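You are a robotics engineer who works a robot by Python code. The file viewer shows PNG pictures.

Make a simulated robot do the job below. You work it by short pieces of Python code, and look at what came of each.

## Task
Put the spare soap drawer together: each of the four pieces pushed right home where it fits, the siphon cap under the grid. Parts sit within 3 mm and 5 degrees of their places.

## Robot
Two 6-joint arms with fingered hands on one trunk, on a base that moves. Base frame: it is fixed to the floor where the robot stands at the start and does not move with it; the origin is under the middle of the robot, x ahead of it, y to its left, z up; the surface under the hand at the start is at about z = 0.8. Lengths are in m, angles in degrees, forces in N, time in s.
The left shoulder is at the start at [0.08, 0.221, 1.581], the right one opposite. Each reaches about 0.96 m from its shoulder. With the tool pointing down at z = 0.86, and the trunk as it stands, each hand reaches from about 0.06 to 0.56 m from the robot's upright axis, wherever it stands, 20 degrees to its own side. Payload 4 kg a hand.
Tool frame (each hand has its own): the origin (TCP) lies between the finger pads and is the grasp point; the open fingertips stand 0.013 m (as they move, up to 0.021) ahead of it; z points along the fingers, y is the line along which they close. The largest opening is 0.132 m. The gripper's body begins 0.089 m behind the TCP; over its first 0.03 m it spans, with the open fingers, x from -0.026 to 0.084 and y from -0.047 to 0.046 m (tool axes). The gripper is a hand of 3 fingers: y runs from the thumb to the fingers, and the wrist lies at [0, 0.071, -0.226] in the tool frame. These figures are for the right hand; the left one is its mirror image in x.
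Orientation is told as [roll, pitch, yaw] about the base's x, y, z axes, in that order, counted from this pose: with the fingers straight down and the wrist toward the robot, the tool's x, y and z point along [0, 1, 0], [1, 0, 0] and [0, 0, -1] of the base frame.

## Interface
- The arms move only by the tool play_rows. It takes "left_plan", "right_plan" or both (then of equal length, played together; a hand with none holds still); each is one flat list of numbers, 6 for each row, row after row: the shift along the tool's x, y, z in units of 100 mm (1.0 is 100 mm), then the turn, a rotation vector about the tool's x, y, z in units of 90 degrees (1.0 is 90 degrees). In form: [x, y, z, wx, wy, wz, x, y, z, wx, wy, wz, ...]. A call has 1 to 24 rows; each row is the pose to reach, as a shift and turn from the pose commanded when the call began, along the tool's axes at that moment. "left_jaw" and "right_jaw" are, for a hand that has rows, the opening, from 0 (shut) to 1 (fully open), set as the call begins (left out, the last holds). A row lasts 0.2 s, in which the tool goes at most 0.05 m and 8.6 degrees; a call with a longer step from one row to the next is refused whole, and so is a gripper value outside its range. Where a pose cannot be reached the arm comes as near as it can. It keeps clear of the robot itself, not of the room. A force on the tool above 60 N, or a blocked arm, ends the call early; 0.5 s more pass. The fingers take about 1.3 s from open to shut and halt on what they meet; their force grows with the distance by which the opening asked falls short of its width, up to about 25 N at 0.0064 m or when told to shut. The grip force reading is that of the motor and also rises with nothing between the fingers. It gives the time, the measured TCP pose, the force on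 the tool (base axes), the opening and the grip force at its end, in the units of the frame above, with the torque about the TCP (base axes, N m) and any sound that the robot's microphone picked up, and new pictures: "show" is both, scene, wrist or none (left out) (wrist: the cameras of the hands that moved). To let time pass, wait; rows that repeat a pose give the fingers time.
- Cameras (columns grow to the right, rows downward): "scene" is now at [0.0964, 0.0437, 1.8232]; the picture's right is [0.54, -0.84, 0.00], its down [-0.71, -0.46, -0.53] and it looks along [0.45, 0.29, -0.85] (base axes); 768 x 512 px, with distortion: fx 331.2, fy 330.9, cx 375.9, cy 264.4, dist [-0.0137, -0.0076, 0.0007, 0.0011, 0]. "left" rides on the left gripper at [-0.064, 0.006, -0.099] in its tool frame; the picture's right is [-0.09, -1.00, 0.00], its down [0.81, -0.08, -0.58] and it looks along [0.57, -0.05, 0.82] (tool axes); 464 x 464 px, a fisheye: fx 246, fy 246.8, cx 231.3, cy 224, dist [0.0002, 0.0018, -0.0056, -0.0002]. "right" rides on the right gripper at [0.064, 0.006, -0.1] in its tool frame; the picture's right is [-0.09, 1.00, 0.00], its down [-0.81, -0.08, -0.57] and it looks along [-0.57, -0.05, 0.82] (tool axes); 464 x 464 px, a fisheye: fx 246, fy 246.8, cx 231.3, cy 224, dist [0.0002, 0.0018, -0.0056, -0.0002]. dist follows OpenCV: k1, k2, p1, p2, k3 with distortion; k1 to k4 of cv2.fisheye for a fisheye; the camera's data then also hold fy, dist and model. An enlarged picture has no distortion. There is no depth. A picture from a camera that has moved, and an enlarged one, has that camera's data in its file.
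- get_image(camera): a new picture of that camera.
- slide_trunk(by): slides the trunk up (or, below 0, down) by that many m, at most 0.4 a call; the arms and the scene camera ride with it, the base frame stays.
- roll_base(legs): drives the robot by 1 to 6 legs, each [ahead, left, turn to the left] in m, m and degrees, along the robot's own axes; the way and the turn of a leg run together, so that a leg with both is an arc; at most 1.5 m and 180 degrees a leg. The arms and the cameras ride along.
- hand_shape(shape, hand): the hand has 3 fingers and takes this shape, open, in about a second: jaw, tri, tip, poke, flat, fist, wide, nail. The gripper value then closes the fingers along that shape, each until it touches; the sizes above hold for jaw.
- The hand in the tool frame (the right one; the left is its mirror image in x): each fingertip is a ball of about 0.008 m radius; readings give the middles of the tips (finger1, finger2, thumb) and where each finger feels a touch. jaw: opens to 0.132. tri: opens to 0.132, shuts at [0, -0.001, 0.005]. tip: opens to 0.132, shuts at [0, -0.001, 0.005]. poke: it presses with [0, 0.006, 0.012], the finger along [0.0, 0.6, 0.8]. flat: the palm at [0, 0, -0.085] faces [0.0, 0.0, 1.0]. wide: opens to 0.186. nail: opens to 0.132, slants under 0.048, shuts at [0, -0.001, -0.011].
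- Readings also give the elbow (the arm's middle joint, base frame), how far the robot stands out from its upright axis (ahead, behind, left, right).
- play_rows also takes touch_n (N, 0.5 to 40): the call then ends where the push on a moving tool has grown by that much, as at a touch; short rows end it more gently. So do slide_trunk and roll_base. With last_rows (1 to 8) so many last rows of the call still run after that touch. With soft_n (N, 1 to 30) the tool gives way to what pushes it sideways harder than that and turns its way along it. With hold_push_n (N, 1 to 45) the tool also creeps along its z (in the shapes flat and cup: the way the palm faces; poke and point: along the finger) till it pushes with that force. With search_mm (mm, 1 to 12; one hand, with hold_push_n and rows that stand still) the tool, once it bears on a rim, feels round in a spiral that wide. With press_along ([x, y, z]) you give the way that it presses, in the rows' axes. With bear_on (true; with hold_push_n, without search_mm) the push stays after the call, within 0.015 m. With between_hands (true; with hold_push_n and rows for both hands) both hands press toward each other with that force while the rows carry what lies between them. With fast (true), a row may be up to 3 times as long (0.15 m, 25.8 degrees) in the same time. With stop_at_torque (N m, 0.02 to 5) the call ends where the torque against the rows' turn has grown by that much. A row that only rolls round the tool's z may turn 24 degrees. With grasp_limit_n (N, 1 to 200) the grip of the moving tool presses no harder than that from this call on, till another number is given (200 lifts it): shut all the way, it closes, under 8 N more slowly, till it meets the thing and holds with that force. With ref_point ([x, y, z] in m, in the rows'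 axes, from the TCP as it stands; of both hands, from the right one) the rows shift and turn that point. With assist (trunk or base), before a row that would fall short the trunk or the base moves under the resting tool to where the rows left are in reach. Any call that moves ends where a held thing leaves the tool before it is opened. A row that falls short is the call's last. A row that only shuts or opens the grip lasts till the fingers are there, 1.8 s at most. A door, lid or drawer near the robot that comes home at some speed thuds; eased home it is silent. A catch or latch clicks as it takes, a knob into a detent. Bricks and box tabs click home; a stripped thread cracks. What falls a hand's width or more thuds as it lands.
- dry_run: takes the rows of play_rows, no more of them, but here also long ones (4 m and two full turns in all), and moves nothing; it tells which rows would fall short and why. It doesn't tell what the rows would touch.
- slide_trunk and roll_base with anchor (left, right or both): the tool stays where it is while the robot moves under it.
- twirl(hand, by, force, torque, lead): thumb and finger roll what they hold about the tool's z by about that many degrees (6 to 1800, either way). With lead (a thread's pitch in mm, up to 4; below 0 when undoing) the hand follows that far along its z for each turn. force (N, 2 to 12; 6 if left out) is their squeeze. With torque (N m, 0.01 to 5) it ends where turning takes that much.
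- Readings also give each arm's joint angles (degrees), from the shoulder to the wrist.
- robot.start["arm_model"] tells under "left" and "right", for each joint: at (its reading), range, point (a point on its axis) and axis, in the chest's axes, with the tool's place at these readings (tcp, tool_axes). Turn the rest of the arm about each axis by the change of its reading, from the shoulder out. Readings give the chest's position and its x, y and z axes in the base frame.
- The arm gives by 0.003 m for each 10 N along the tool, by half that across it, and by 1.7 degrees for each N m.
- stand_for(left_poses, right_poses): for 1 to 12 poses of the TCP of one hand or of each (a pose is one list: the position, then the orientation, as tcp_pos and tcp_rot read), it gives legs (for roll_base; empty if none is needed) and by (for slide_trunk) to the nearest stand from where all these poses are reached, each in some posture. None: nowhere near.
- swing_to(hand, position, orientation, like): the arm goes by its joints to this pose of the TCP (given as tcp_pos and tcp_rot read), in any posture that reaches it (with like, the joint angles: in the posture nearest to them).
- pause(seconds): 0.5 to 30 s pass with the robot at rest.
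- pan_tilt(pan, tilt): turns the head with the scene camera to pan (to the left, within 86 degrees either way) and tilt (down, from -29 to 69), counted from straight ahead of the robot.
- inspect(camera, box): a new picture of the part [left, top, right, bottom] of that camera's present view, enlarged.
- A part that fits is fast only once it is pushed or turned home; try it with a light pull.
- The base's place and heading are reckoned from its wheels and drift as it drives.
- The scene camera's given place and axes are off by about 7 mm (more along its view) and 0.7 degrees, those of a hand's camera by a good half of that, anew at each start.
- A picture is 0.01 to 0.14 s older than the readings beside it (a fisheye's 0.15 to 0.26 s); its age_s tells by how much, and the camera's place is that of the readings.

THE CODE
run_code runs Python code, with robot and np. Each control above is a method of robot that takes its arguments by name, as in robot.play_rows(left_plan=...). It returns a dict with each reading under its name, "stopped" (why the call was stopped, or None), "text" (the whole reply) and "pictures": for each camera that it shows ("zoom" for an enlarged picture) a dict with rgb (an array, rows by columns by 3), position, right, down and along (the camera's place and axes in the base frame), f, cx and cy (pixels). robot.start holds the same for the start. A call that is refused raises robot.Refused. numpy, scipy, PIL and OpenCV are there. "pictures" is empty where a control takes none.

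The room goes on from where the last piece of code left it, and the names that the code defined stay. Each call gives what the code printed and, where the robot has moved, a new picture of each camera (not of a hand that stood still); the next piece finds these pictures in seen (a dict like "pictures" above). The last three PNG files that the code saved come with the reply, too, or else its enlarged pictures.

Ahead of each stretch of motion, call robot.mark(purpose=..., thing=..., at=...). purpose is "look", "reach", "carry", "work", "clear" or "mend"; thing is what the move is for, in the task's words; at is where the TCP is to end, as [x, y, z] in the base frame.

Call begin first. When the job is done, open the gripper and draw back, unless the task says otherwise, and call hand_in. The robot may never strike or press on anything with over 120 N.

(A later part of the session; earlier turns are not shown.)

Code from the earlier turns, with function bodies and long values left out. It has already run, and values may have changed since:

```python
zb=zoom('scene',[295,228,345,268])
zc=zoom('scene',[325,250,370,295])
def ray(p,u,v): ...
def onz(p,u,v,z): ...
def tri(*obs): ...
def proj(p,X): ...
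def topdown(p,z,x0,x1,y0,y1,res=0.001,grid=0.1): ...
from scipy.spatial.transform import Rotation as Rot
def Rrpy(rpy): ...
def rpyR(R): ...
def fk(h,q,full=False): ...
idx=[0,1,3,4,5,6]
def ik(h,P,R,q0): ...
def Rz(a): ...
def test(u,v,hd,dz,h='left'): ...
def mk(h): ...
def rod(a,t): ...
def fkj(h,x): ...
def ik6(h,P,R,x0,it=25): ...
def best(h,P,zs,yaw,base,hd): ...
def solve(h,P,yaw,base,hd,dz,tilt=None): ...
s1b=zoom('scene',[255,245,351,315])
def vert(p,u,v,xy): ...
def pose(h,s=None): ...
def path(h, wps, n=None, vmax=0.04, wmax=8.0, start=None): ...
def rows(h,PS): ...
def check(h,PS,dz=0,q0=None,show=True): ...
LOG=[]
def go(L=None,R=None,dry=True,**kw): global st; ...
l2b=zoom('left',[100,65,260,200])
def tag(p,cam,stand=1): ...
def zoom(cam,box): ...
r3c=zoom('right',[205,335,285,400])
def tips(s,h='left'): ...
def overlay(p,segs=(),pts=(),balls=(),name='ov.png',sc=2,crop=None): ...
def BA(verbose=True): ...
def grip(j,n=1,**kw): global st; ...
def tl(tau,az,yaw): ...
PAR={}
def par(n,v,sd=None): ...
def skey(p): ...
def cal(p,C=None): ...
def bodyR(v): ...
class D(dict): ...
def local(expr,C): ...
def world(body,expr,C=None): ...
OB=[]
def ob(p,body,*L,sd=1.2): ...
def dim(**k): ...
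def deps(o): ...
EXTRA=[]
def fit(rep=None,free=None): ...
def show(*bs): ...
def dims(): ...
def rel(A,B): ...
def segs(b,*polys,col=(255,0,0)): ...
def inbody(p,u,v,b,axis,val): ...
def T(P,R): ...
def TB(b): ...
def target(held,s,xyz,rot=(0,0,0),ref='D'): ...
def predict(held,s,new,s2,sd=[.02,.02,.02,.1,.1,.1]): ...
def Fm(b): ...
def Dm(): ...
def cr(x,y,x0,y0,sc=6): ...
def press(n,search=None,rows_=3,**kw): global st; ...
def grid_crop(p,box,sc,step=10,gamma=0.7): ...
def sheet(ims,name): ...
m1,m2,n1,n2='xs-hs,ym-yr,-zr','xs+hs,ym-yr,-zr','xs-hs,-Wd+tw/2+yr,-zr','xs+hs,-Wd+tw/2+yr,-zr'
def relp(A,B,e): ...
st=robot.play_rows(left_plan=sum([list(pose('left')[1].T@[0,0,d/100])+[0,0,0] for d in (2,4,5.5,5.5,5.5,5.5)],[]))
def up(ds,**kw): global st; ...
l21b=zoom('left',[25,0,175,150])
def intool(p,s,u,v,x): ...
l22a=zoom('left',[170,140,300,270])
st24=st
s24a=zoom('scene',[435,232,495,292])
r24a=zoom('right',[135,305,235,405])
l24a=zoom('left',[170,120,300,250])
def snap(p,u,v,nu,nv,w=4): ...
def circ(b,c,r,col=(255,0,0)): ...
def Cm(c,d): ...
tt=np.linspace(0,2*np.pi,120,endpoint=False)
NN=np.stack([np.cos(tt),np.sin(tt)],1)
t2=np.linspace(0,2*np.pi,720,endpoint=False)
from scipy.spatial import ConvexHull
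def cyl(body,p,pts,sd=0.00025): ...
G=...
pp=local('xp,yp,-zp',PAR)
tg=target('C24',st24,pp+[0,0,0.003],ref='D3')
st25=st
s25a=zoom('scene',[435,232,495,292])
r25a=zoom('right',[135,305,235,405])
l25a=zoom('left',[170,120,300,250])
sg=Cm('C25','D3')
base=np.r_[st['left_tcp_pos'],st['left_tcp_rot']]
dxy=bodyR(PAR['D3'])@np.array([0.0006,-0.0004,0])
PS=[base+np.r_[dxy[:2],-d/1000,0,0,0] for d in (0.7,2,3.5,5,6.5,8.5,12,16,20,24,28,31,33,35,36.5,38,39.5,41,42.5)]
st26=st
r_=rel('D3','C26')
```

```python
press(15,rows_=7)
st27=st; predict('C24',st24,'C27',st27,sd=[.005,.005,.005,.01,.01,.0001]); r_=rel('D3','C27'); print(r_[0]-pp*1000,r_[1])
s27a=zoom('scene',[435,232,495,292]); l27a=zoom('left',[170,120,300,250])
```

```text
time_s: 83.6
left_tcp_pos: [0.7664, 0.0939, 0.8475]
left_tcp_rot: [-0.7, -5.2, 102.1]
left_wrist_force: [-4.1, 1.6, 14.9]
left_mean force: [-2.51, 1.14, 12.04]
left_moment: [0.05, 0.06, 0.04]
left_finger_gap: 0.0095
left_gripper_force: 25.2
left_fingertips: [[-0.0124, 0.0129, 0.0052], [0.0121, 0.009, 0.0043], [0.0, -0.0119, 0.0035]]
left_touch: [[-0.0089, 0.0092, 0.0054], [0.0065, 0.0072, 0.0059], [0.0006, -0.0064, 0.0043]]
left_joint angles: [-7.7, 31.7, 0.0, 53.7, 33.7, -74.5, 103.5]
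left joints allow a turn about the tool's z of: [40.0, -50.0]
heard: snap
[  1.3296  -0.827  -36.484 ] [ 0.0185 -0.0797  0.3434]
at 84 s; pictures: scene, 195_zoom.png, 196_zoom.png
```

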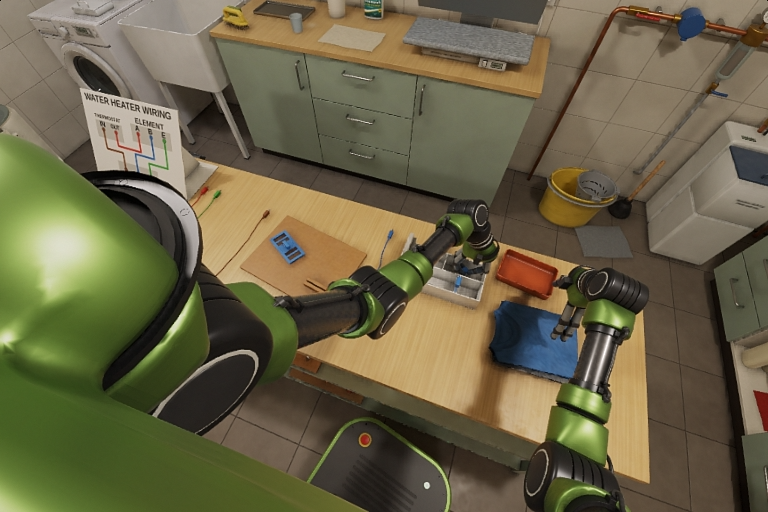

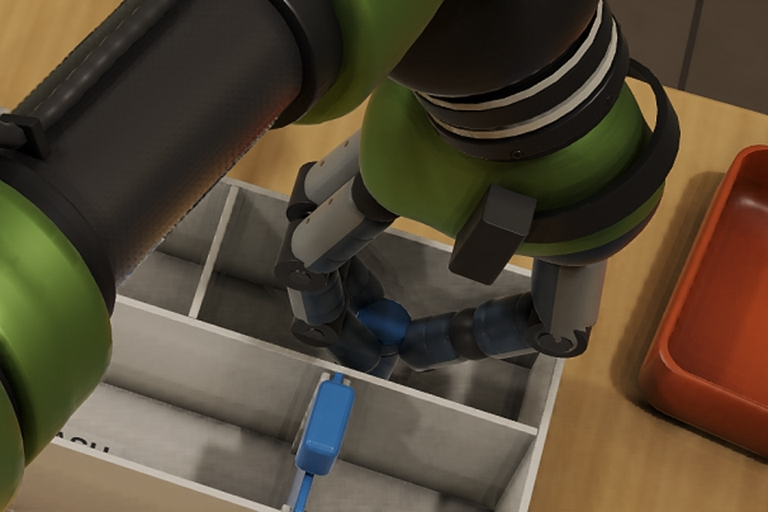

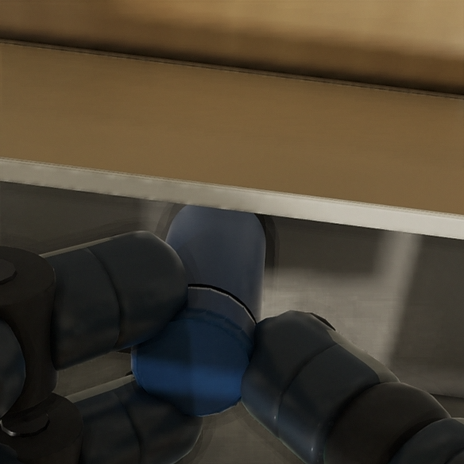

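```python
up((4,8,10.5,11.5,11.5,11.5,11.5))
r28a=zoom('right',[135,305,235,405]); l28a=zoom('left',[170,120,300,250])
```

```text
time_s: 85.0
left_tcp_pos: [0.7669, 0.0944, 0.8514]
left_tcp_rot: [-0.6, -4.9, 101.9]
left_wrist_force: [0.9, -0.4, -2.2]
left_mean force: [-0.22, 0.15, -2.09]
left_moment: [-0.03, 0.0, 0.01]
left_finger_gap: 0.0088
left_gripper_force: 25.0
left_fingertips: [[-0.0124, 0.0129, 0.0052], [0.0122, 0.0089, 0.0051], [0.0, -0.0119, 0.0035]]
left_touch: [[-0.0093, 0.009, 0.0042], [0.0068, 0.0061, 0.0051], [-0.0001, -0.0055, 0.0045]]
left_joint angles: [-7.7, 31.0, 0.0, 56.0, 33.6, -75.8, 104.2]
left joints allow a turn about the tool's z of: [40.0, -50.0]
at 85 s; pictures: scene, left, 199_zoom.png, 200_zoom.png
```

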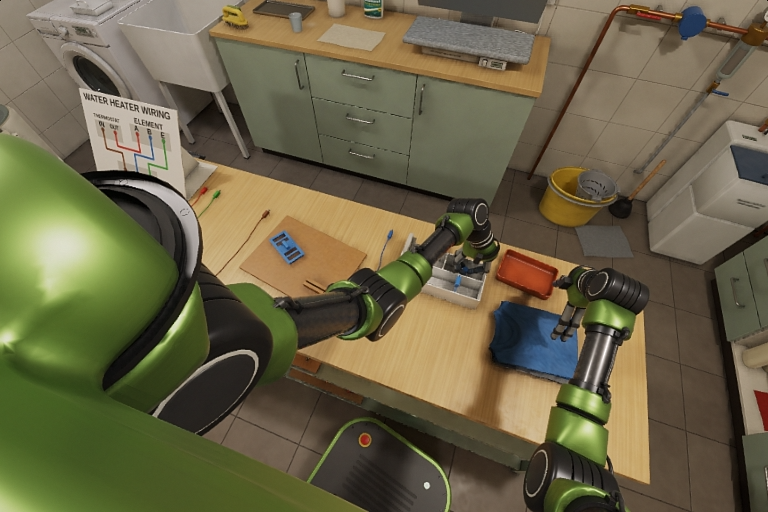

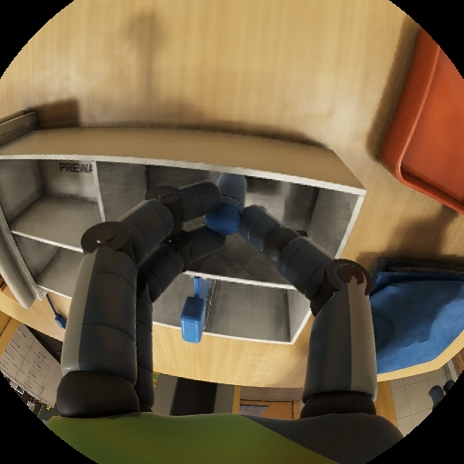

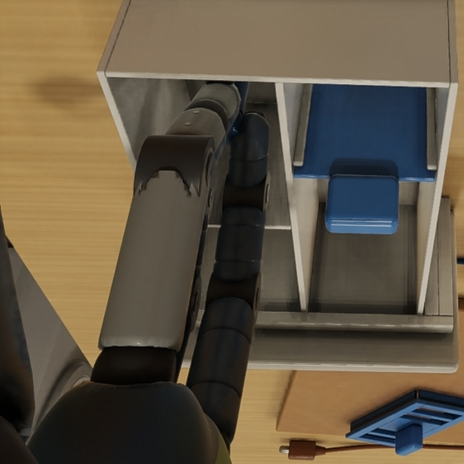

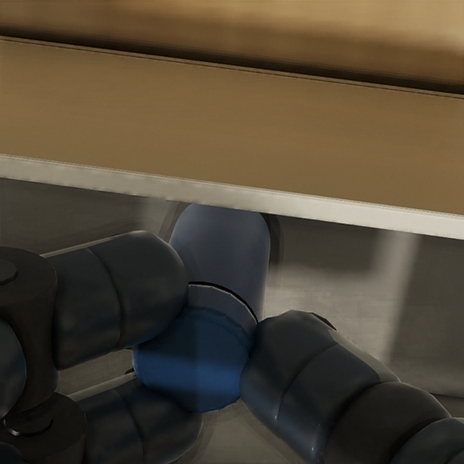

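```python
dim(Lg=.06,Wg=.0296,Hg=.017)
par('G0',[0.559,0.6118,0.8211,0,0,np.radians(72.8)],[.01,.01,.01,.001,.001,.1])
ge={'gA':'Lg,Wg,0','gB':'Lg,-Wg,0','gC':'-Lg,-Wg,0','gD':'-Lg,Wg,0'}
OB[:]=[(p,u,v,'G0',ge[e],sd) if (b is None and e in ge) else (p,u,v,b,e,sd) for p,u,v,b,e,sd in OB]
EXTRA[:]=[e for e in EXTRA if 'p_gA' not in e[1]]
for n in ge: PAR.pop('p_'+n)
ob(zb,'G0',('0,0,Hg',323,212),sd=2); ob(s1b,'G0',('0,0,Hg',329,156),sd=2); ob(l2b,'G0',('0,0,Hg',141,272),sd=2.5); ob(l21b,'G0',('0,0,Hg',284,305),sd=3); ob(r3c,'G0',('0,0,Hg',133,244),sd=2)
fit(rep=['G0']); show('G0'); print([PAR['d_'+k] for k in('Lg','Wg','Hg')])
g0=PAR['G0'][:3]; gy=np.degrees(PAR['G0'][5])-90
W=[[0.762,0.105,0.895,-0.5,-4,101],[0.735,0.20,0.925]+tl(6,-3,88),[0.70,0.33,0.93]+tl(18,12,62),[0.64,0.47,0.915]+tl(22,29,30),[0.58,0.58,0.89]+tl(9,42,-3),[g0[0],g0[1],0.868,0,0,gy]]
PL=path('left',W,vmax=0.036,wmax=8.2); print(len(PL)); check('left',PL)
```

```text
iters 9 rms 0.63
   zb G0 Lg,Wg,0 [-0.8  0.3]
   s1b G0 Lg,Wg,0 [-0.9 -0.2]
   ze G0 Lg,Wg,0 [-0.5  1.5]
   l1a G0 Lg,Wg,0 [0.1 0.7]
   l2b G0 Lg,Wg,0 [-1.4  0. ]
   r3c G0 Lg,Wg,0 [0.7 0.8]
   zb G0 Lg,-Wg,0 [-0.4  1.3]
   s1b G0 Lg,-Wg,0 [-0.2 -0.8]
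   ze G0 Lg,-Wg,0 [-0.7  1. ]
   l1a G0 Lg,-Wg,0 [-0.4 -0.2]
   l2b G0 Lg,-Wg,0 [ 0.9 -1.6]
   r3c G0 Lg,-Wg,0 [0.  2.1]
   zb G0 -Lg,-Wg,0 [1.8 0.7]
   s1b G0 -Lg,-Wg,0 [ 0.3 -0.6]
   ze G0 -Lg,-Wg,0 [-0.4  0.3]
   l1a G0 -Lg,-Wg,0 [ 0.1 -1.1]
   l2b G0 -Lg,-Wg,0 [ 2.  -0.2]
   l3d G0 -Lg,-Wg,0 [-1.  -0.3]
   zb G0 -Lg,Wg,0 [0.4 1.4]
   s1b G0 -Lg,Wg,0 [-1.4  0.6]
   l1a G0 -Lg,Wg,0 [-0.5  1. ]
   l2b G0 -Lg,Wg,0 [-0.7  0.8]
   l3d G0 -Lg,Wg,0 [-1.  -0.4]
   r3c G0 -Lg,Wg,0 [-0.4  0.5]
   l3e W (np.float64(0.5113315466119353), np.float64(0.5600593387234604), np.float64(0.9208636085952928)) [-15.2 -23.5]
   r1a D L,-Wd,0 [-2.8  1.2]
   l11b G0 -Lg,-Wg,0 [-0.6  0. ]
   l11b G0 -Lg,Wg,0 [ 0.5 -0. ]
   l21b G0 Lg,-Wg,0 [ 0.1 -0.6]
   l21b G0 Lg,Wg,0 [1.5 0. ]
   l21b G0 -Lg,-Wg,0 [-0.1  1.1]
   l21b G0 -Lg,Wg,0 [0.3 0.1]
   l21c G0 -Lg,-Wg,0 [-1.7 -0.9]
   l21c G0 -Lg,Wg,0 [-0.6 -1.1]
   zb G0 0,0,Hg [1.6 0.3]
   s1b G0 0,0,Hg [ 0.2 -1. ]
   l2b G0 0,0,Hg [-0.6 -2. ]
   l21b G0 0,0,Hg [ 4.3 -1. ]
   r3c G0 0,0,Hg [1.5 2.1]
G0 [0.5588 0.612  0.8211] [-0.    0.01 72.89] sd [0.4 0.4 0.6] [0.06 0.06 0.13]
[array([0.0602]), array([0.0296]), array([0.0163])]
23
[  0.766   0.096   0.87   -0.528  -4.647 101.761] [ -7.  30.  60.  34. -79. 106.] 0.0 36
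[  0.762   0.105   0.894  -0.5    -4.029 101.036] [ -6.  29.  66.  34. -84. 107.] 0.0 31
[ 0.756  0.124  0.908 -1.294 -2.763 98.774] [ -4.  27.  71.  36. -88. 104.] 0.0 27
[ 0.747  0.156  0.918 -3.223 -1.1   94.547] [  0.  25.  76.  39. -94.  98.] 0.0 21
[ 0.738  0.19   0.924 -5.395  0.017 89.566] [  5.  23.  79.  41. -99.  91.] 0.0 16
[ 0.73   0.22   0.926 -7.357 -0.466 84.535] [   8.   22.   81.   41. -103.   84.] 0.0 12
[ 0.722  0.251  0.928 -9.725 -2.918 78.696] [  11.   21.   83.   40. -108.   75.] 0.0 7
[  0.714   0.282   0.929 -11.975  -6.389  72.339] [  14.   20.   85.   37. -112.   66.] 0.0 3
[  0.706   0.312   0.93  -13.49   -9.871  65.854] [  17.   19.   87.   34. -115.   55.] 0.0 0
[  0.696   0.341   0.93  -13.611 -12.528  59.582] [  20.   19.   87.   30. -119.   45.] 0.0 -4
[  0.685   0.37    0.928 -11.796 -15.218  53.32 ] [  22.   19.   87.   25. -122.   36.] 0.0 -7
[  0.673   0.399   0.925  -8.688 -17.915  46.996] [  24.   19.   87.   18. -124.   26.] 0.0 -9
[  0.661   0.427   0.922  -5.117 -20.205  40.638] [  26.   19.   88.   11. -124.   17.] 0.0 -9
[  0.648   0.453   0.918  -1.915 -21.676  34.273] [  28.   18.   87.    4. -124.    7.] 0.0 -9
[  0.636   0.478   0.914   0.195 -21.873  27.921] [  30.   19.   87.   -1. -123.   -3.] 0.0 -8
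[  0.624   0.501   0.91    1.999 -20.17   21.526] [  33.   20.   84.   -6. -123.  -13.] 0.0 -8
[  0.612   0.524   0.906   3.707 -17.02   15.105] [  35.   22.   81.  -12. -123.  -22.] 0.0 -8
[  0.6     0.546   0.901   5.129 -13.133   8.705] [  36.   24.   77.  -18. -122.  -32.] 0.0 -7
[ 0.589  0.565  0.895  6.076 -9.218  2.37 ] [  37.   25.   73.  -24. -120.  -40.] 0.0 -5
[ 0.579  0.582  0.889  6.33  -5.973 -3.851] [  38.   27.   69.  -29. -116.  -48.] 0.0 -1
[ 0.569  0.597  0.881  4.437 -3.205 -9.936] [  39.   28.   65.  -32. -113.  -55.] 0.0 2
[  0.562   0.607   0.872   1.587  -1.057 -14.728] [  40.   31.   59.  -34. -110.  -61.] 0.0 5
[  0.559   0.612   0.868  -0.      0.    -17.105] [  41.   32.   56.  -35. -109.  -63.] 0.0 6
at 85 s; pictures: none, as the robot has not moved
```

```python
gT=g0+0.0012*np.array([np.cos(np.radians(gy)),np.sin(np.radians(gy)),0])
W=[[0.765,0.105,0.895,-0.5,-4,101],[0.762,0.21,0.925]+tl(7,-3,86),[0.75,0.35,0.93]+tl(20,12,60),[0.69,0.49,0.912]+tl(24,29,30),[0.60,0.59,0.888]+tl(10,42,-2),[gT[0],gT[1],0.866,0,0,gy]]
PL=path('left',W,vmax=0.038,wmax=8.2); print(len(PL))
x=np.array(st['left_joint angles'])[idx]; C=np.array(st['chest position']); ms=[]
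for p in PL:
    x,e,m=ik6('left',p[:3]-C+[0,0,.004],Rrpy(p[3:]),x); ms.append(round(m))
print(ms)
if min(ms)>=1:
    robot.mark(purpose='clear',thing='siphon cap',at=[0.765,0.105,0.895])
    up((-1.5,-2.8))
    base=np.r_[st['left_tcp_pos'],st['left_tcp_rot']]
    go([base,base,base+[0,0,0.007,0,0,0],base+[0,0.001,0.024,0,0,0],base+[-0.001,0.006,0.043,0,0.5,-0.5]],left_jaw=0.23)
    robot.mark(purpose='reach',thing='grid',at=[gT[0],gT[1],0.835])
    PL=path('left',W[1:],vmax=0.038,wmax=8.2); go(PL)
    st29=st
    l29a=zoom('left',[150,60,320,280]); s29a=zoom('scene',[385,225,500,315]); r29a=zoom('right',[135,305,235,405])
```

```text
23
[36, 31, 27, 22, 17, 13, 9, 6, 3, 1, -1, -2, -3, -2, -2, -2, -3, -2, -1, 1, 4, 6, 7]
at 85 s; pictures: none, as the robot has not moved
```

```python
W=[[0.765,0.105,0.895,-0.5,-4,101],[0.762,0.21,0.925]+tl(9,-3,86),[0.755,0.35,0.927]+tl(25,12,60),[0.70,0.495,0.905]+tl(29,29,30),[0.605,0.595,0.884]+tl(14,42,-2),[gT[0],gT[1],0.866,0,0,gy]]
PL=path('left',W,vmax=0.038,wmax=8.2); print(len(PL))
x=np.array(st['left_joint angles'])[idx]; C=np.array(st['chest position']); ms=[]
for p in PL:
    x,e,m=ik6('left',p[:3]-C+[0,0,.004],Rrpy(p[3:]),x); ms.append(round(m))
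print(ms)
if min(ms)>=1:
    robot.mark(purpose='clear',thing='siphon cap',at=[0.765,0.105,0.895])
    up((-1.5,-2.8))
    base=np.r_[st['left_tcp_pos'],st['left_tcp_rot']]
    go([base,base,base+[0,0,0.007,0,0,0],base+[0,0.001,0.024,0,0,0],base+[-0.001,0.006,0.043,0,0.5,-0.5]],left_jaw=0.23)
    robot.mark(purpose='reach',thing='grid',at=[gT[0],gT[1],0.835])
    PL=path('left',W[1:],vmax=0.038,wmax=8.2); go(PL)
    st29=st
    l29a=zoom('left',[150,60,320,280]); s29a=zoom('scene',[385,225,500,315]); r29a=zoom('right',[135,305,235,405])
```

```text
24
[36, 31, 27, 22, 18, 14, 11, 9, 7, 5, 3, 2, 2, 3, 4, 3, 3, 2, 2, 3, 4, 6, 6, 7]
time_s: 85.8
left_tcp_pos: [0.7676, 0.0955, 0.8511]
left_tcp_rot: [-0.6, -5.0, 101.8]
left_wrist_force: [0.0, 0.3, -2.3]
left_moment: [-0.03, 0.02, 0.01]
left_finger_gap: 0.0087
left_gripper_force: 24.6
left_fingertips: [[-0.0124, 0.0129, 0.0052], [0.0122, 0.0089, 0.0051], [0.0, -0.0119, 0.0035]]
left_touch: [[-0.0087, 0.0098, 0.0053], [0.0066, 0.0054, 0.0045], [0.0005, -0.006, 0.0038]]
left_joint angles: [-7.7, 31.1, 0.0, 55.3, 33.7, -75.3, 103.9]
left joints allow a turn about the tool's z of: [40.0, -50.0]
{'stopped': None, 'time_s': 88.3, 'left_tcp_pos': [0.7678, 0.1012, 0.8936], 'left_tcp_rot': [-0.3, -4.9, 101.4], 'left_wrist_force': [-0.6, -0.2, -0.4], 'left_moment': [-0.02, -0.02, -0.01], 'left_finger_gap': 0.0301, 'left_gripper_force': 0.1, 'left_joint angles': [-7.1, 30.3, 0.0, 63.9, 33.2, -82.6, 107.4]}
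['left_fingertips: [[-0.0118, 0.0241, 0.0049], [0.0117, 0.0228, 0.0045], [-0.0007, -0.0237, 0.0037]]', "left joints allow a turn about the tool's z of: [70.0, -60.0]"]
{'stopped': None, 'time_s': 93.9, 'left_tcp_pos': [0.5585, 0.6119, 0.8642], 'left_tcp_rot': [-0.2, 0.0, -17.0], 'left_wrist_force': [0.1, -0.1, -0.1], 'left_moment': [-0.01, 0.02, 0.01], 'left_finger_gap': 0.0301, 'left_gripper_force': 0.0, 'left_joint angles': [40.7, 31.5, 0.0, 56.0, -34.6, -108.1, -62.6]}
['left_fingertips: [[-0.0118, 0.0241, 0.0049], [0.0117, 0.0228, 0.0045], [-0.0007, -0.0237, 0.0037]]', "left joints allow a turn about the tool's z of: [110.0, -20.0]"]
at 94 s; pictures: scene, left, 207_zoom.png, 208_zoom.png, 209_zoom.png
```

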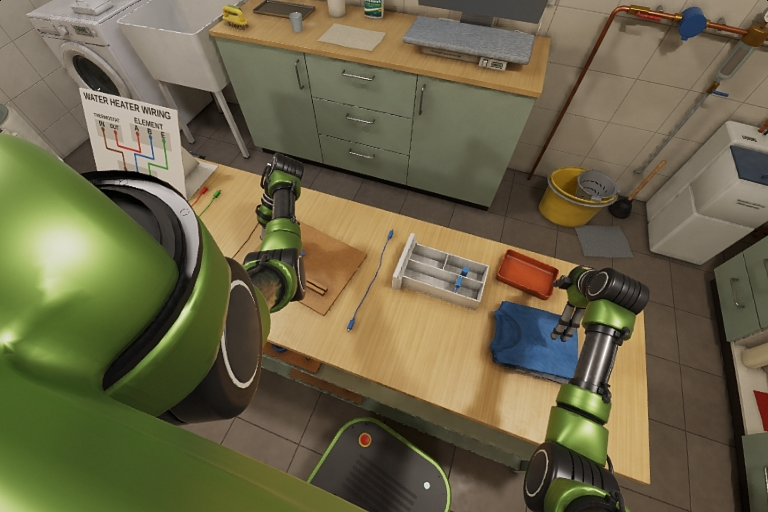

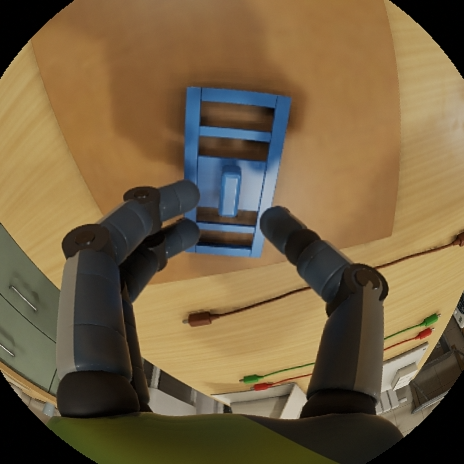

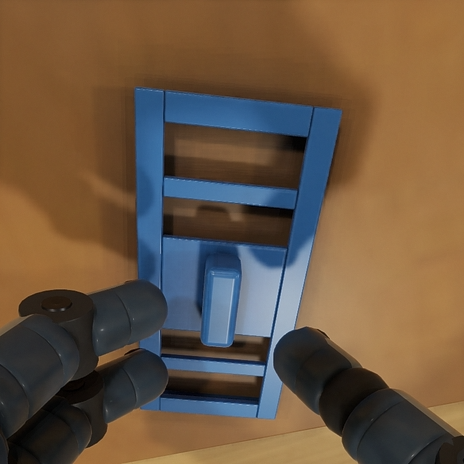

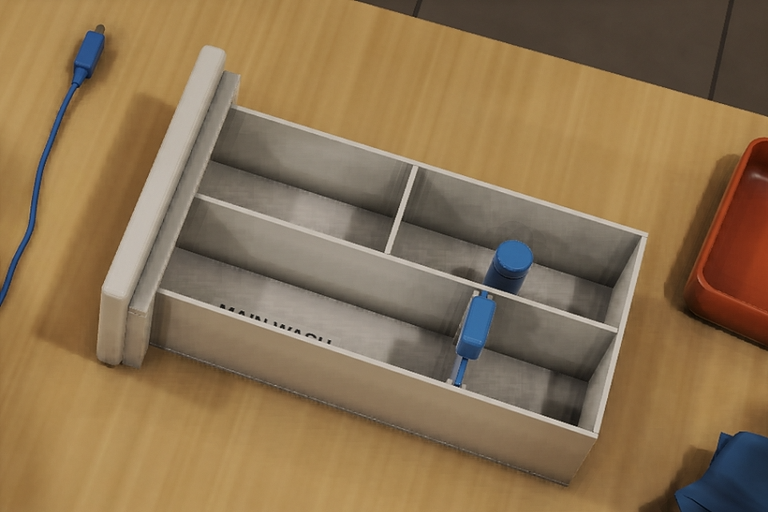

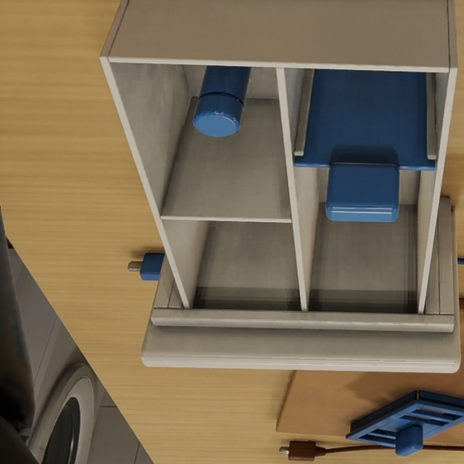

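```python
ob(l29a,'G0',('-Lg,-Wg,0',135,87),('-Lg,Wg,0',343,109),('Lg,Wg,0',275,419),sd=1.5)
par('D4',PAR['D3'],[.004,.004,.0005,.001,.001,.03]); EXTRA.append((lambda C:(C['D4'][2]-C['D'][2])/.0002,['D','D4']))
ob(s29a,'D4',('L,Wd,0',648,234),('L,-Wd,0',598,437),('xc,Wd-tw,0',416,165),('xc,ym+tw/2,0',388,252),('L-tw,ym,0',616,330))
ob(r29a,'D4',('L,Wd,0',100,57),('L,-Wd,0',456,68),('xc,Wd-tw,0',161,217),('xc,ym+tw/2,0',291,221),('L-tw,ym,0',280,67))
fit(); show('D4','G0')
X,e=tri((cal(s29a),514,255),(cal(r29a),216,124)); print('cap top in drawer',bodyR(PAR['D4']).T@(X-PAR['D4'][:3])*1000,e)
X,e=tri((cal(s29a),478,320),(cal(r29a),362,217)); print('divider knob top',bodyR(PAR['D4']).T@(X-PAR['D4'][:3])*1000,e)
# grid relative to the tool, taken from the hand camera of this moment
q=cal(l29a); q0=cal(l29a,{'left':PAR['left']})
Mq=lambda q:T(q['position'],np.array([q['right'],q['down'],q['along']]).T)
Gr=Mq(q0)@np.linalg.inv(Mq(q))@TB('G0'); print(Gr[:3,3],Rot.from_matrix(Gr[:3,:3]).as_euler('xyz',degrees=True))
gT=Gr[:3,3]+0.001*np.array([np.cos(np.radians(gy)),np.sin(np.radians(gy)),0])
go(path('left',[[gT[0],gT[1],gT[2]+0.0148,0,0,gy]],n=5),left_jaw=0.19)
l30a=zoom('left',[170,140,300,270])
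```

```text
iters 3 rms 0.62
   l3e W (np.float64(0.5113315466119353), np.float64(0.5600593387234604), np.float64(0.9208636085952928)) [-15.1 -23.9]
   r1a D L,-Wd,0 [-2.8  1.2]
D4 [0.7035 0.2631 0.8601] [  0.     0.05 -78.24] sd [1.1 1.1 0.3] [0.06 0.05 0.17]
G0 [0.5588 0.6121 0.8211] [ 0.    0.01 72.92] sd [0.3 0.4 0.6] [0.06 0.06 0.12]
cap top in drawer [172.6533  30.3306  -9.6173] [0.1, 0.1]
divider knob top [162.6841 -30.8209  18.8969] [0.4, 0.4]
[0.5588 0.6128 0.8212] [ 0.0107 -0.0262 72.9405]
{'stopped': None, 'time_s': 95.3, 'left_tcp_pos': [0.5591, 0.6118, 0.8362], 'left_tcp_rot': [0.1, -0.4, -17.1], 'left_wrist_force': [-0.1, 0.2, 0.8], 'left_moment': [0.01, 0.0, 0.02], 'left_finger_gap': 0.025, 'left_gripper_force': 0.0, 'left_joint angles': [40.6, 32.8, 0.0, 49.2, -33.6, -103.1, -59.1]}
['left_fingertips: [[-0.012, 0.0198, 0.005], [0.0121, 0.0198, 0.0059], [0.0006, -0.021, 0.0049]]', "left joints allow a turn about the tool's z of: [110.0, -230.0]"]
at 95 s; pictures: scene, left, 213_zoom.png
```

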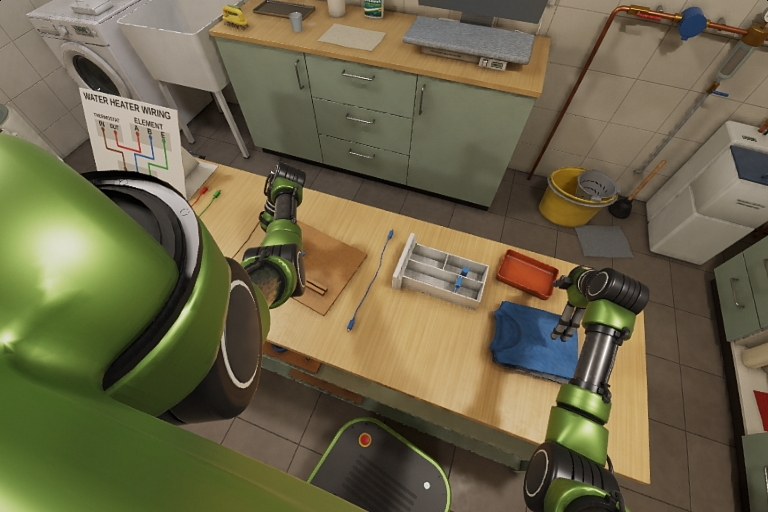

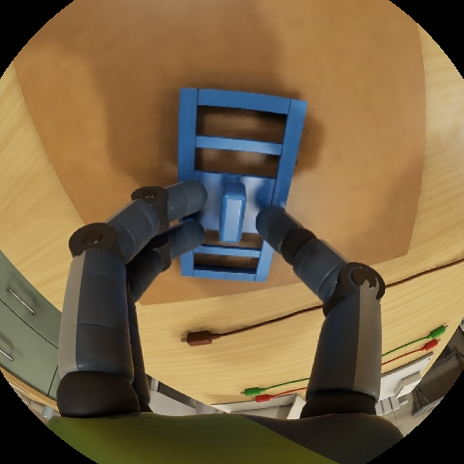

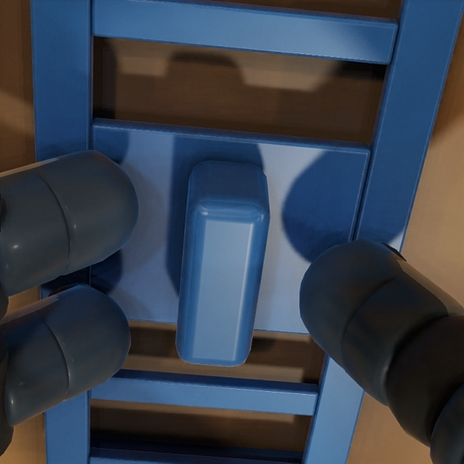

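```python
st=robot.play_rows(left_plan=[-0.008,0,0,0,0,0]*2,left_jaw=0.0); LOG.append(st)
print({k:st[k] for k in ('left_tcp_pos','left_finger_gap','left_gripper_force','left_fingertips','left_wrist_force')},st.get('left_touch'))
st31=st; l31a=zoom('left',[150,70,330,290])
gx=(PAR['d_xc'][0]+PAR['d_tw'][0]/2+PAR['d_L'][0]-PAR['d_tw'][0])/2; gyy=(PAR['d_ym'][0]+PAR['d_tw'][0]/2+PAR['d_Wd'][0]-PAR['d_tw'][0])/2
gp=world('D4',[gx,gyy,0]); print(gx,gyy,gp)
p0=np.array(st['left_tcp_pos']); yw=-168.2
W=[[p0[0],p0[1],0.862,0,0,-19],[0.59,0.565,0.90]+tl(4,40,-42),[0.66,0.43,0.925]+tl(6,24,-82),[0.73,0.26,0.93]+tl(2,4,-125),[0.762,0.135,0.92,0,0,-158],[gp[0],gp[1],0.898,0,0,yw]]
PL=path('left',W,vmax=0.036,wmax=8.2); print(len(PL)); check('left',PL)
```

```text
{'left_tcp_pos': [0.5607, 0.6112, 0.8346], 'left_finger_gap': 0.0086, 'left_gripper_force': 24.9, 'left_fingertips': [[-0.0124, 0.0128, 0.0044], [0.012, 0.0127, 0.0054], [0.0, -0.0104, 0.0027]], 'left_wrist_force': [-0.2, -0.4, 0.2]} [[-0.0113, 0.0084, 0.0042], [0.0117, 0.0084, 0.0033], [-0.0001, -0.0038, 0.0029]]
0.17141048321740923 0.030248021027381358 [0.768  0.1015 0.86  ]
23
[  0.561   0.611   0.852   0.007  -0.1   -18.005] [  40.   33.   52.  -34. -106.  -62.] 0.0 9
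[  0.562   0.609   0.871   0.252  -0.041 -21.301] [  40.   31.   58.  -36. -107.  -66.] 0.0 8
[  0.57    0.597   0.885   1.629  -0.258 -28.212] [  38.   28.   65.  -38. -107.  -72.] 0.0 8
[  0.582   0.578   0.895   3.261  -0.491 -36.576] [  35.   25.   72.  -40. -105.  -78.] 0.0 10
[  0.593   0.559   0.902   4.126  -0.537 -44.204] [  33.   23.   77.  -40. -103.  -83.] 0.0 12
[  0.605   0.539   0.908   4.629  -0.246 -51.394] [  30.   21.   81.  -41. -101.  -88.] 0.0 14
[  0.618   0.515   0.914   5.066   0.273 -58.606] [ 27.  19.  84. -41. -99. -92.] 0.0 16
[  0.631   0.49    0.919   5.414   0.864 -65.831] [ 23.  18.  87. -41. -97. -95.] 0.0 18
[  0.644   0.463   0.922   5.654   1.372 -73.058] [ 20.  17.  89. -41. -95. -99.] 0.0 20
[  0.657   0.436   0.925   5.763   1.642 -80.275] [  17.   16.   90.  -41.  -93. -102.] 0.0 22
[  0.669   0.41    0.926   5.618   1.646 -87.476] [  14.   15.   91.  -40.  -91. -105.] 0.0 24
[  0.682   0.382   0.927   5.051   1.611 -94.67 ] [  11.   15.   91.  -38.  -89. -109.] 0.0 26
[   0.695    0.353    0.928    4.211    1.554 -101.86 ] [   8.   16.   91.  -37.  -87. -113.] 0.0 28
[   0.707    0.324    0.929    3.259    1.478 -109.05 ] [   4.   16.   90.  -36.  -86. -116.] 0.0 29
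[   0.718    0.295    0.93     2.355    1.386 -116.244] [   1.   17.   89.  -35.  -84. -120.] 0.0 31
[   0.728    0.266    0.93     1.661    1.282 -123.443] [  -1.   18.   88.  -34.  -82. -124.] 0.0 33
[   0.737    0.238    0.93     1.19     1.101 -130.651] [  -4.   19.   87.  -32.  -79. -128.] 0.0 36
[   0.744    0.21     0.928    0.73     0.761 -137.863] [  -6.   19.   86.  -30.  -77. -132.] 0.0 38
[   0.751    0.182    0.926    0.335    0.381 -145.08 ] [  -9.   20.   84.  -27.  -75. -136.] 0.0 36
[   0.758    0.155    0.923    0.072    0.087 -152.3  ] [ -11.   21.   82.  -25.  -72. -140.] 0.0 32
[   0.763    0.13     0.919    0.       0.    -159.524] [ -13.   22.   80.  -22.  -69. -145.] 0.0 27
[   0.767    0.111    0.906    0.       0.    -165.307] [ -14.   23.   77.  -20.  -65. -149.] 0.0 23
[   0.768    0.101    0.898    0.       0.    -168.2  ] [ -14.   23.   76.  -19.  -63. -150.] 0.0 22
at 97 s; pictures: scene, left, 216_zoom.png
```

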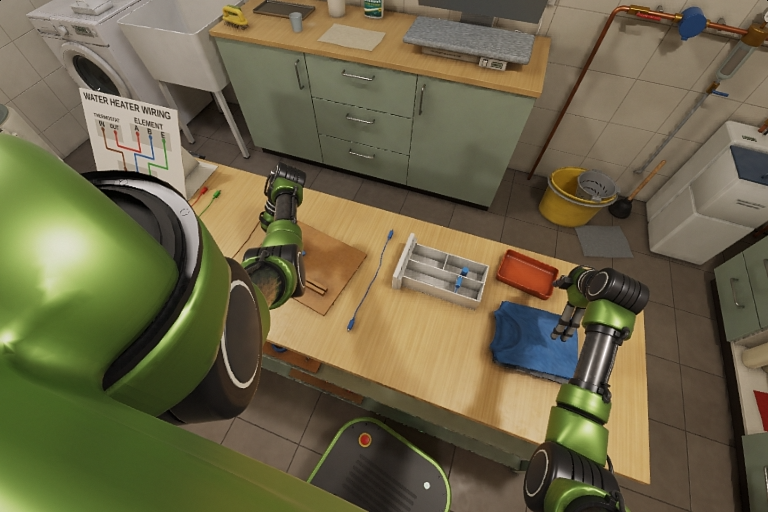

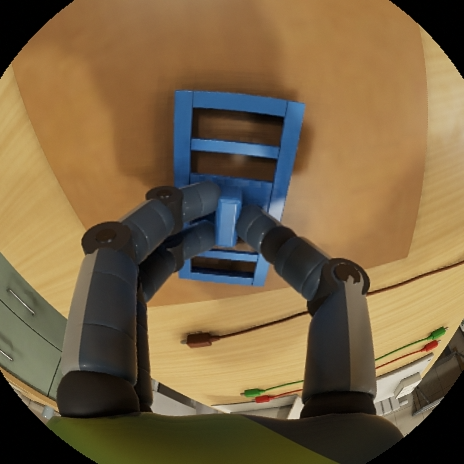

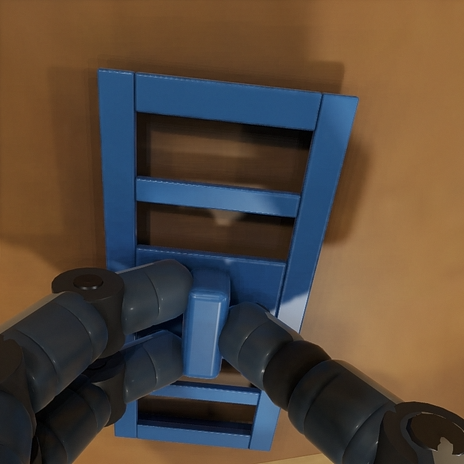

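```python
robot.mark(purpose='carry',thing='grid',at=[gp[0],gp[1],0.877])
go(PL)
st32=st
s32a=zoom('scene',[420,230,510,305]); r32a=zoom('right',[135,305,235,405]); l32a=zoom('left',[140,60,340,310])
sheet([grid_crop(l32a,[0,0,464,464],2,20)],'ov0.png')
sheet([grid_crop(r32a,[40,20,400,380],3,20)],'ov1.png')
sheet([grid_crop(s32a,[100,60,668,460],2,20)],'ov2.png')
```

```text
{'stopped': None, 'time_s': 102.5, 'left_tcp_pos': [0.7674, 0.1024, 0.8978], 'left_tcp_rot': [-0.3, -0.2, -168.1], 'left_wrist_force': [0.9, 0.0, -0.2], 'left_moment': [0.02, 0.01, 0.02], 'left_finger_gap': 0.0088, 'left_gripper_force': 25.2, 'left_joint angles': [-14.9, 22.3, 0.0, 76.5, -19.2, -63.3, -150.0]}
['left_fingertips: [[-0.0125, 0.0118, 0.0049], [0.012, 0.0127, 0.0054], [0.0, -0.0104, 0.0027]]', 'left_touch: [[-0.0125, 0.0075, 0.0039], [0.0118, 0.007, 0.0047], [0.0003, -0.0046, 0.0042]]', "left joints allow a turn about the tool's z of: [10.0, -120.0]"]
at 102 s; pictures: scene, left, ov0.png, ov1.png, ov2.png
```

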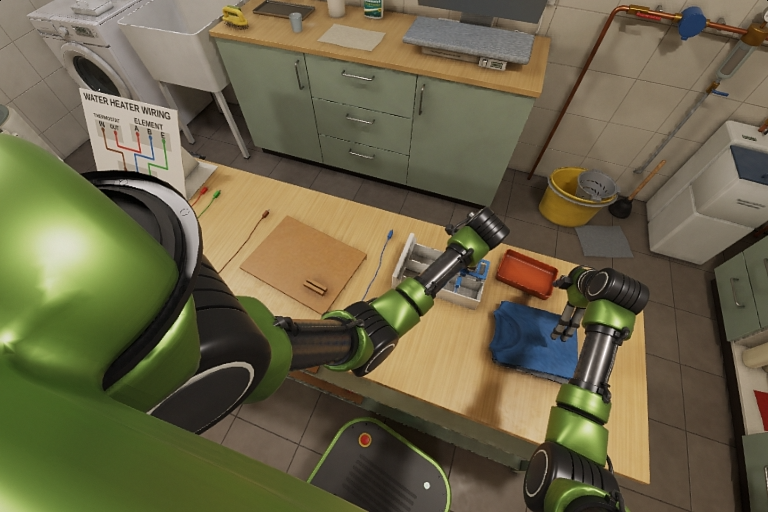

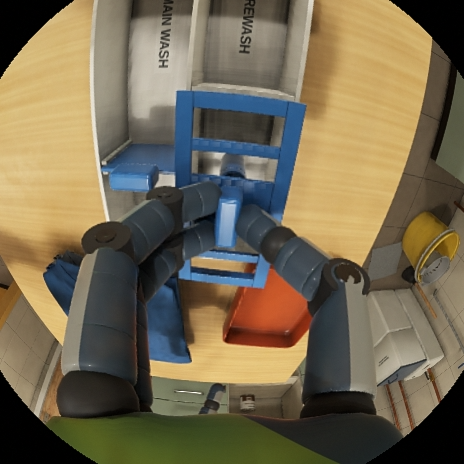

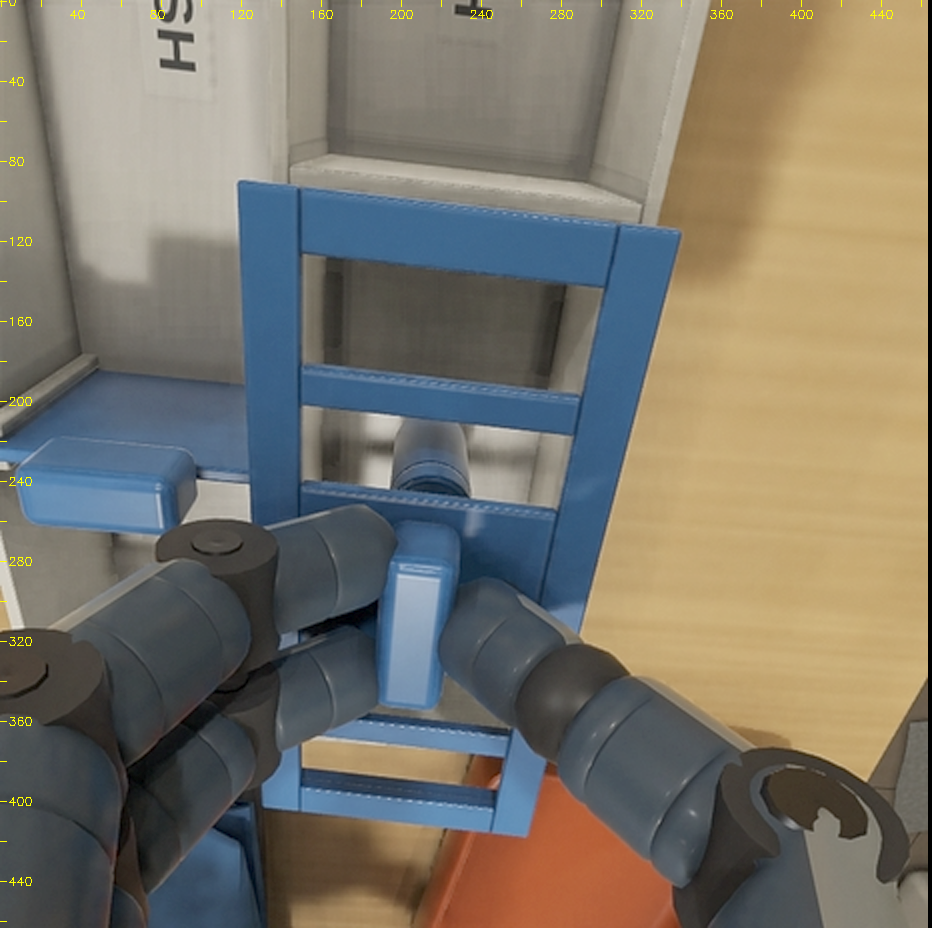

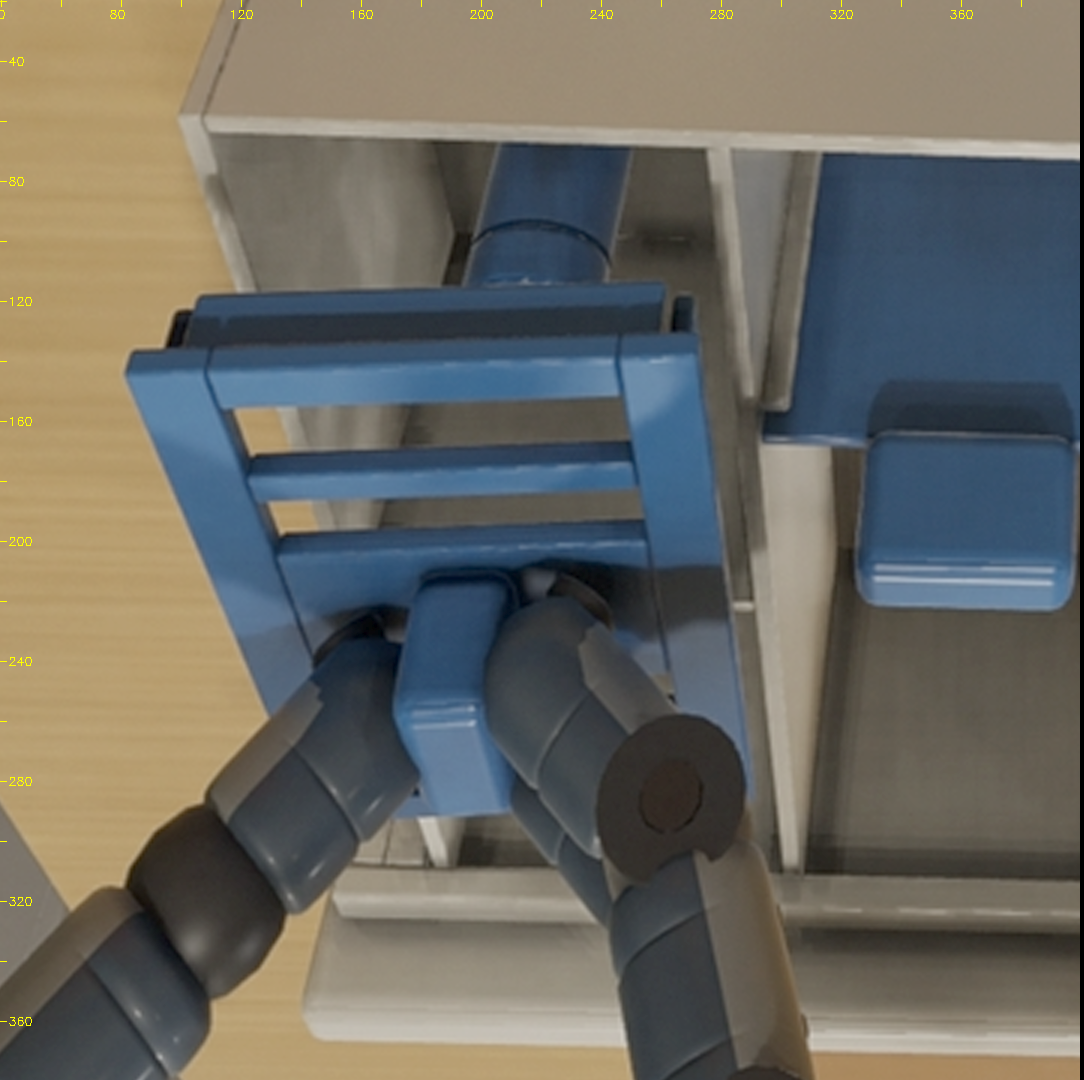

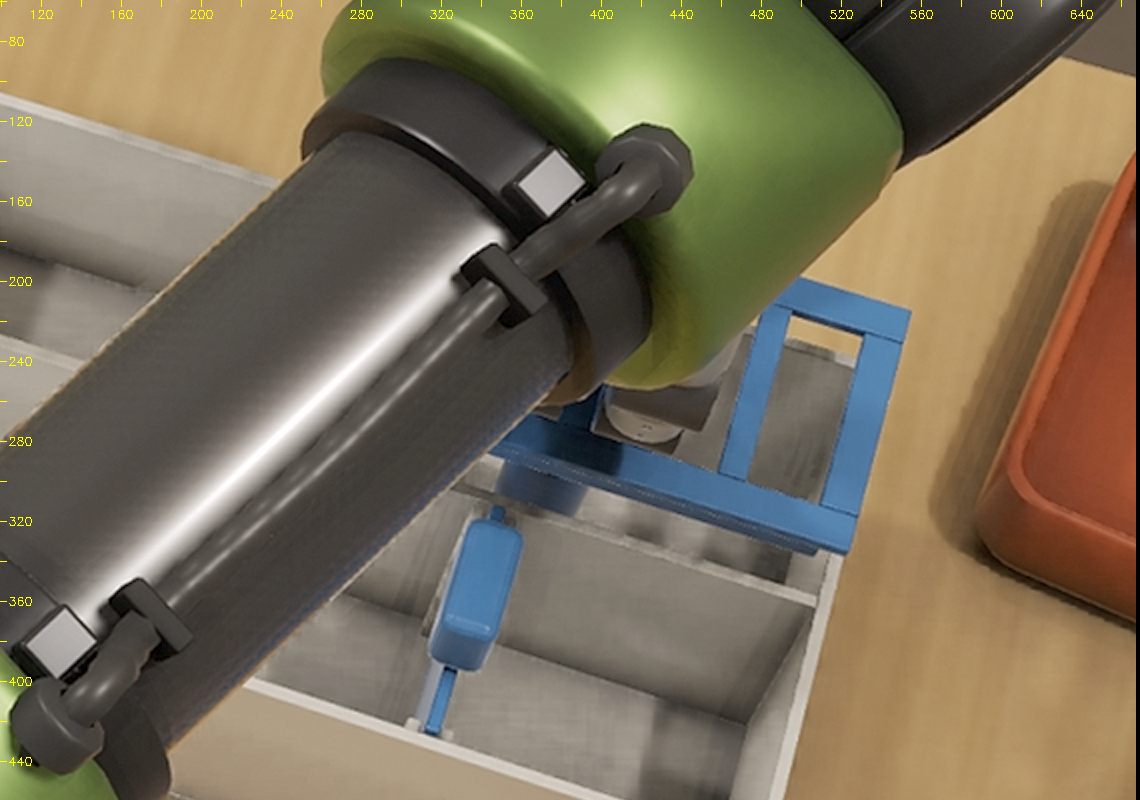

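```python
par('G32',[0.768,0.102,0.884,0,0,np.radians(-78.2)],[.02,.02,.02,.2,.2,.2])
ob(l32a,'G32',('-Lg,-Wg,0',119,90),('-Lg,Wg,0',340,115),('Lg,-Wg,0',131,404),('Lg,Wg,0',264,418),sd=1.2)
ob(r32a,'G32',('Lg,Wg,0',81.5,144),('Lg,-Wg,0',272.5,138),sd=1.2)
ob(s32a,'G32',('Lg,Wg,0',555,215),('Lg,-Wg,0',524.5,334),sd=1.2)
ob(l32a,'D4',('xc,ym+tw/2,0',145,89),('xc,Wd-tw,0',319,106),('xc-tw/2,ym+tw/2,-Hi',163,77),('xc-tw/2,Wd-tw,-Hi',293,91),sd=1.5)
ob(r32a,'D4',('L,Wd,0',99.5,58),('L-tw,ym,0',279,69),('xc,ym+tw/2,0',290.5,221.5),sd=1); ob(s32a,'D4',('L-tw,ym,0',507,360),(n1,307,422),(n2,322,427.5))
fit(rep=['G32']); show('D4','G32'); r_=rel('D4','G32'); print(r_[0]-[gx*1000,gyy*1000,0],r_[1])
for uv in ((105,118),(261,113.5)): print('skirt end',inbody(r32a,*uv,'G32',2,-0.0105))
for uv in ((98.5,123),(270.5,118.5)): print('skirt side',inbody(r32a,*uv,'G32',2,-0.0105))
print('skirt scene',inbody(s32a,506,336.5,'G32',2,-0.0105))
def Gm(b): return segs(b,['Lg,Wg,0','Lg,-Wg,0','-Lg,-Wg,0','-Lg,Wg,0','Lg,Wg,0'])
D_=segs('D4',['xc,Wd,0','L,Wd,0','L,-Wd,0'],['xc+tw/2,ym,0','xc+tw/2,Wd,0'],['xc-tw/2,ym,0','xc-tw/2,Wd,0'],['0.05,Wd-tw,0','L-tw,Wd-tw,0','L-tw,-Wd,0'],['0.05,ym+tw/2,0','L,ym+tw/2,0'],['0.05,ym-tw/2,0','L,ym-tw/2,0'],col=(0,255,0))
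sheet([overlay(l32a,Gm('G32')+D_,name=None,sc=2,crop=[100,40,360,440]),overlay(r32a,Gm('G32')+D_,name=None,sc=2,crop=[70,40,320,320]),overlay(s32a,Gm('G32')+D_,name=None,sc=2,crop=[400,180,580,440])],'ov0.png')
```

```text
iters 6 rms 0.61
   l3e W (np.float64(0.5113315466119353), np.float64(0.5600593387234604), np.float64(0.9208636085952928)) [-14.9 -23.9]
   r1a D L,-Wd,0 [-2.8  1.2]
   l32a G32 -Lg,-Wg,0 [-0.1 -0.4]
   l32a G32 -Lg,Wg,0 [ 0.1 -0.3]
   l32a G32 Lg,-Wg,0 [ 0.5 -0.3]
   l32a G32 Lg,Wg,0 [-0.7  0.4]
   r32a G32 Lg,Wg,0 [ 0.5 -0.2]
   r32a G32 Lg,-Wg,0 [-1.   0.3]
   s32a G32 Lg,Wg,0 [ 0.4 -0.2]
   s32a G32 Lg,-Wg,0 [0.6 0.8]
D4 [0.7024 0.2623 0.8601] [ -0.     0.05 -78.12] sd [0.6 0.6 0.3] [0.06 0.05 0.13]
G32 [0.7651 0.1009 0.8859] [  3.35  -0.4  -78.03] sd [0.5 0.5 0.6] [0.44 0.5  0.18]
[-0.567  -2.1447 25.8993] [ 3.3515 -0.4444  0.0969]
skirt end [ 55.6811  26.3271 -10.5   ]
skirt end [ 55.8867 -24.7577 -10.5   ]
skirt side [ 52.6397  29.0181 -10.5   ]
skirt side [ 52.5223 -27.694  -10.5   ]
skirt scene [ 54.4379 -27.0312 -10.5   ]
at 102 s; pictures: ov0.png
```

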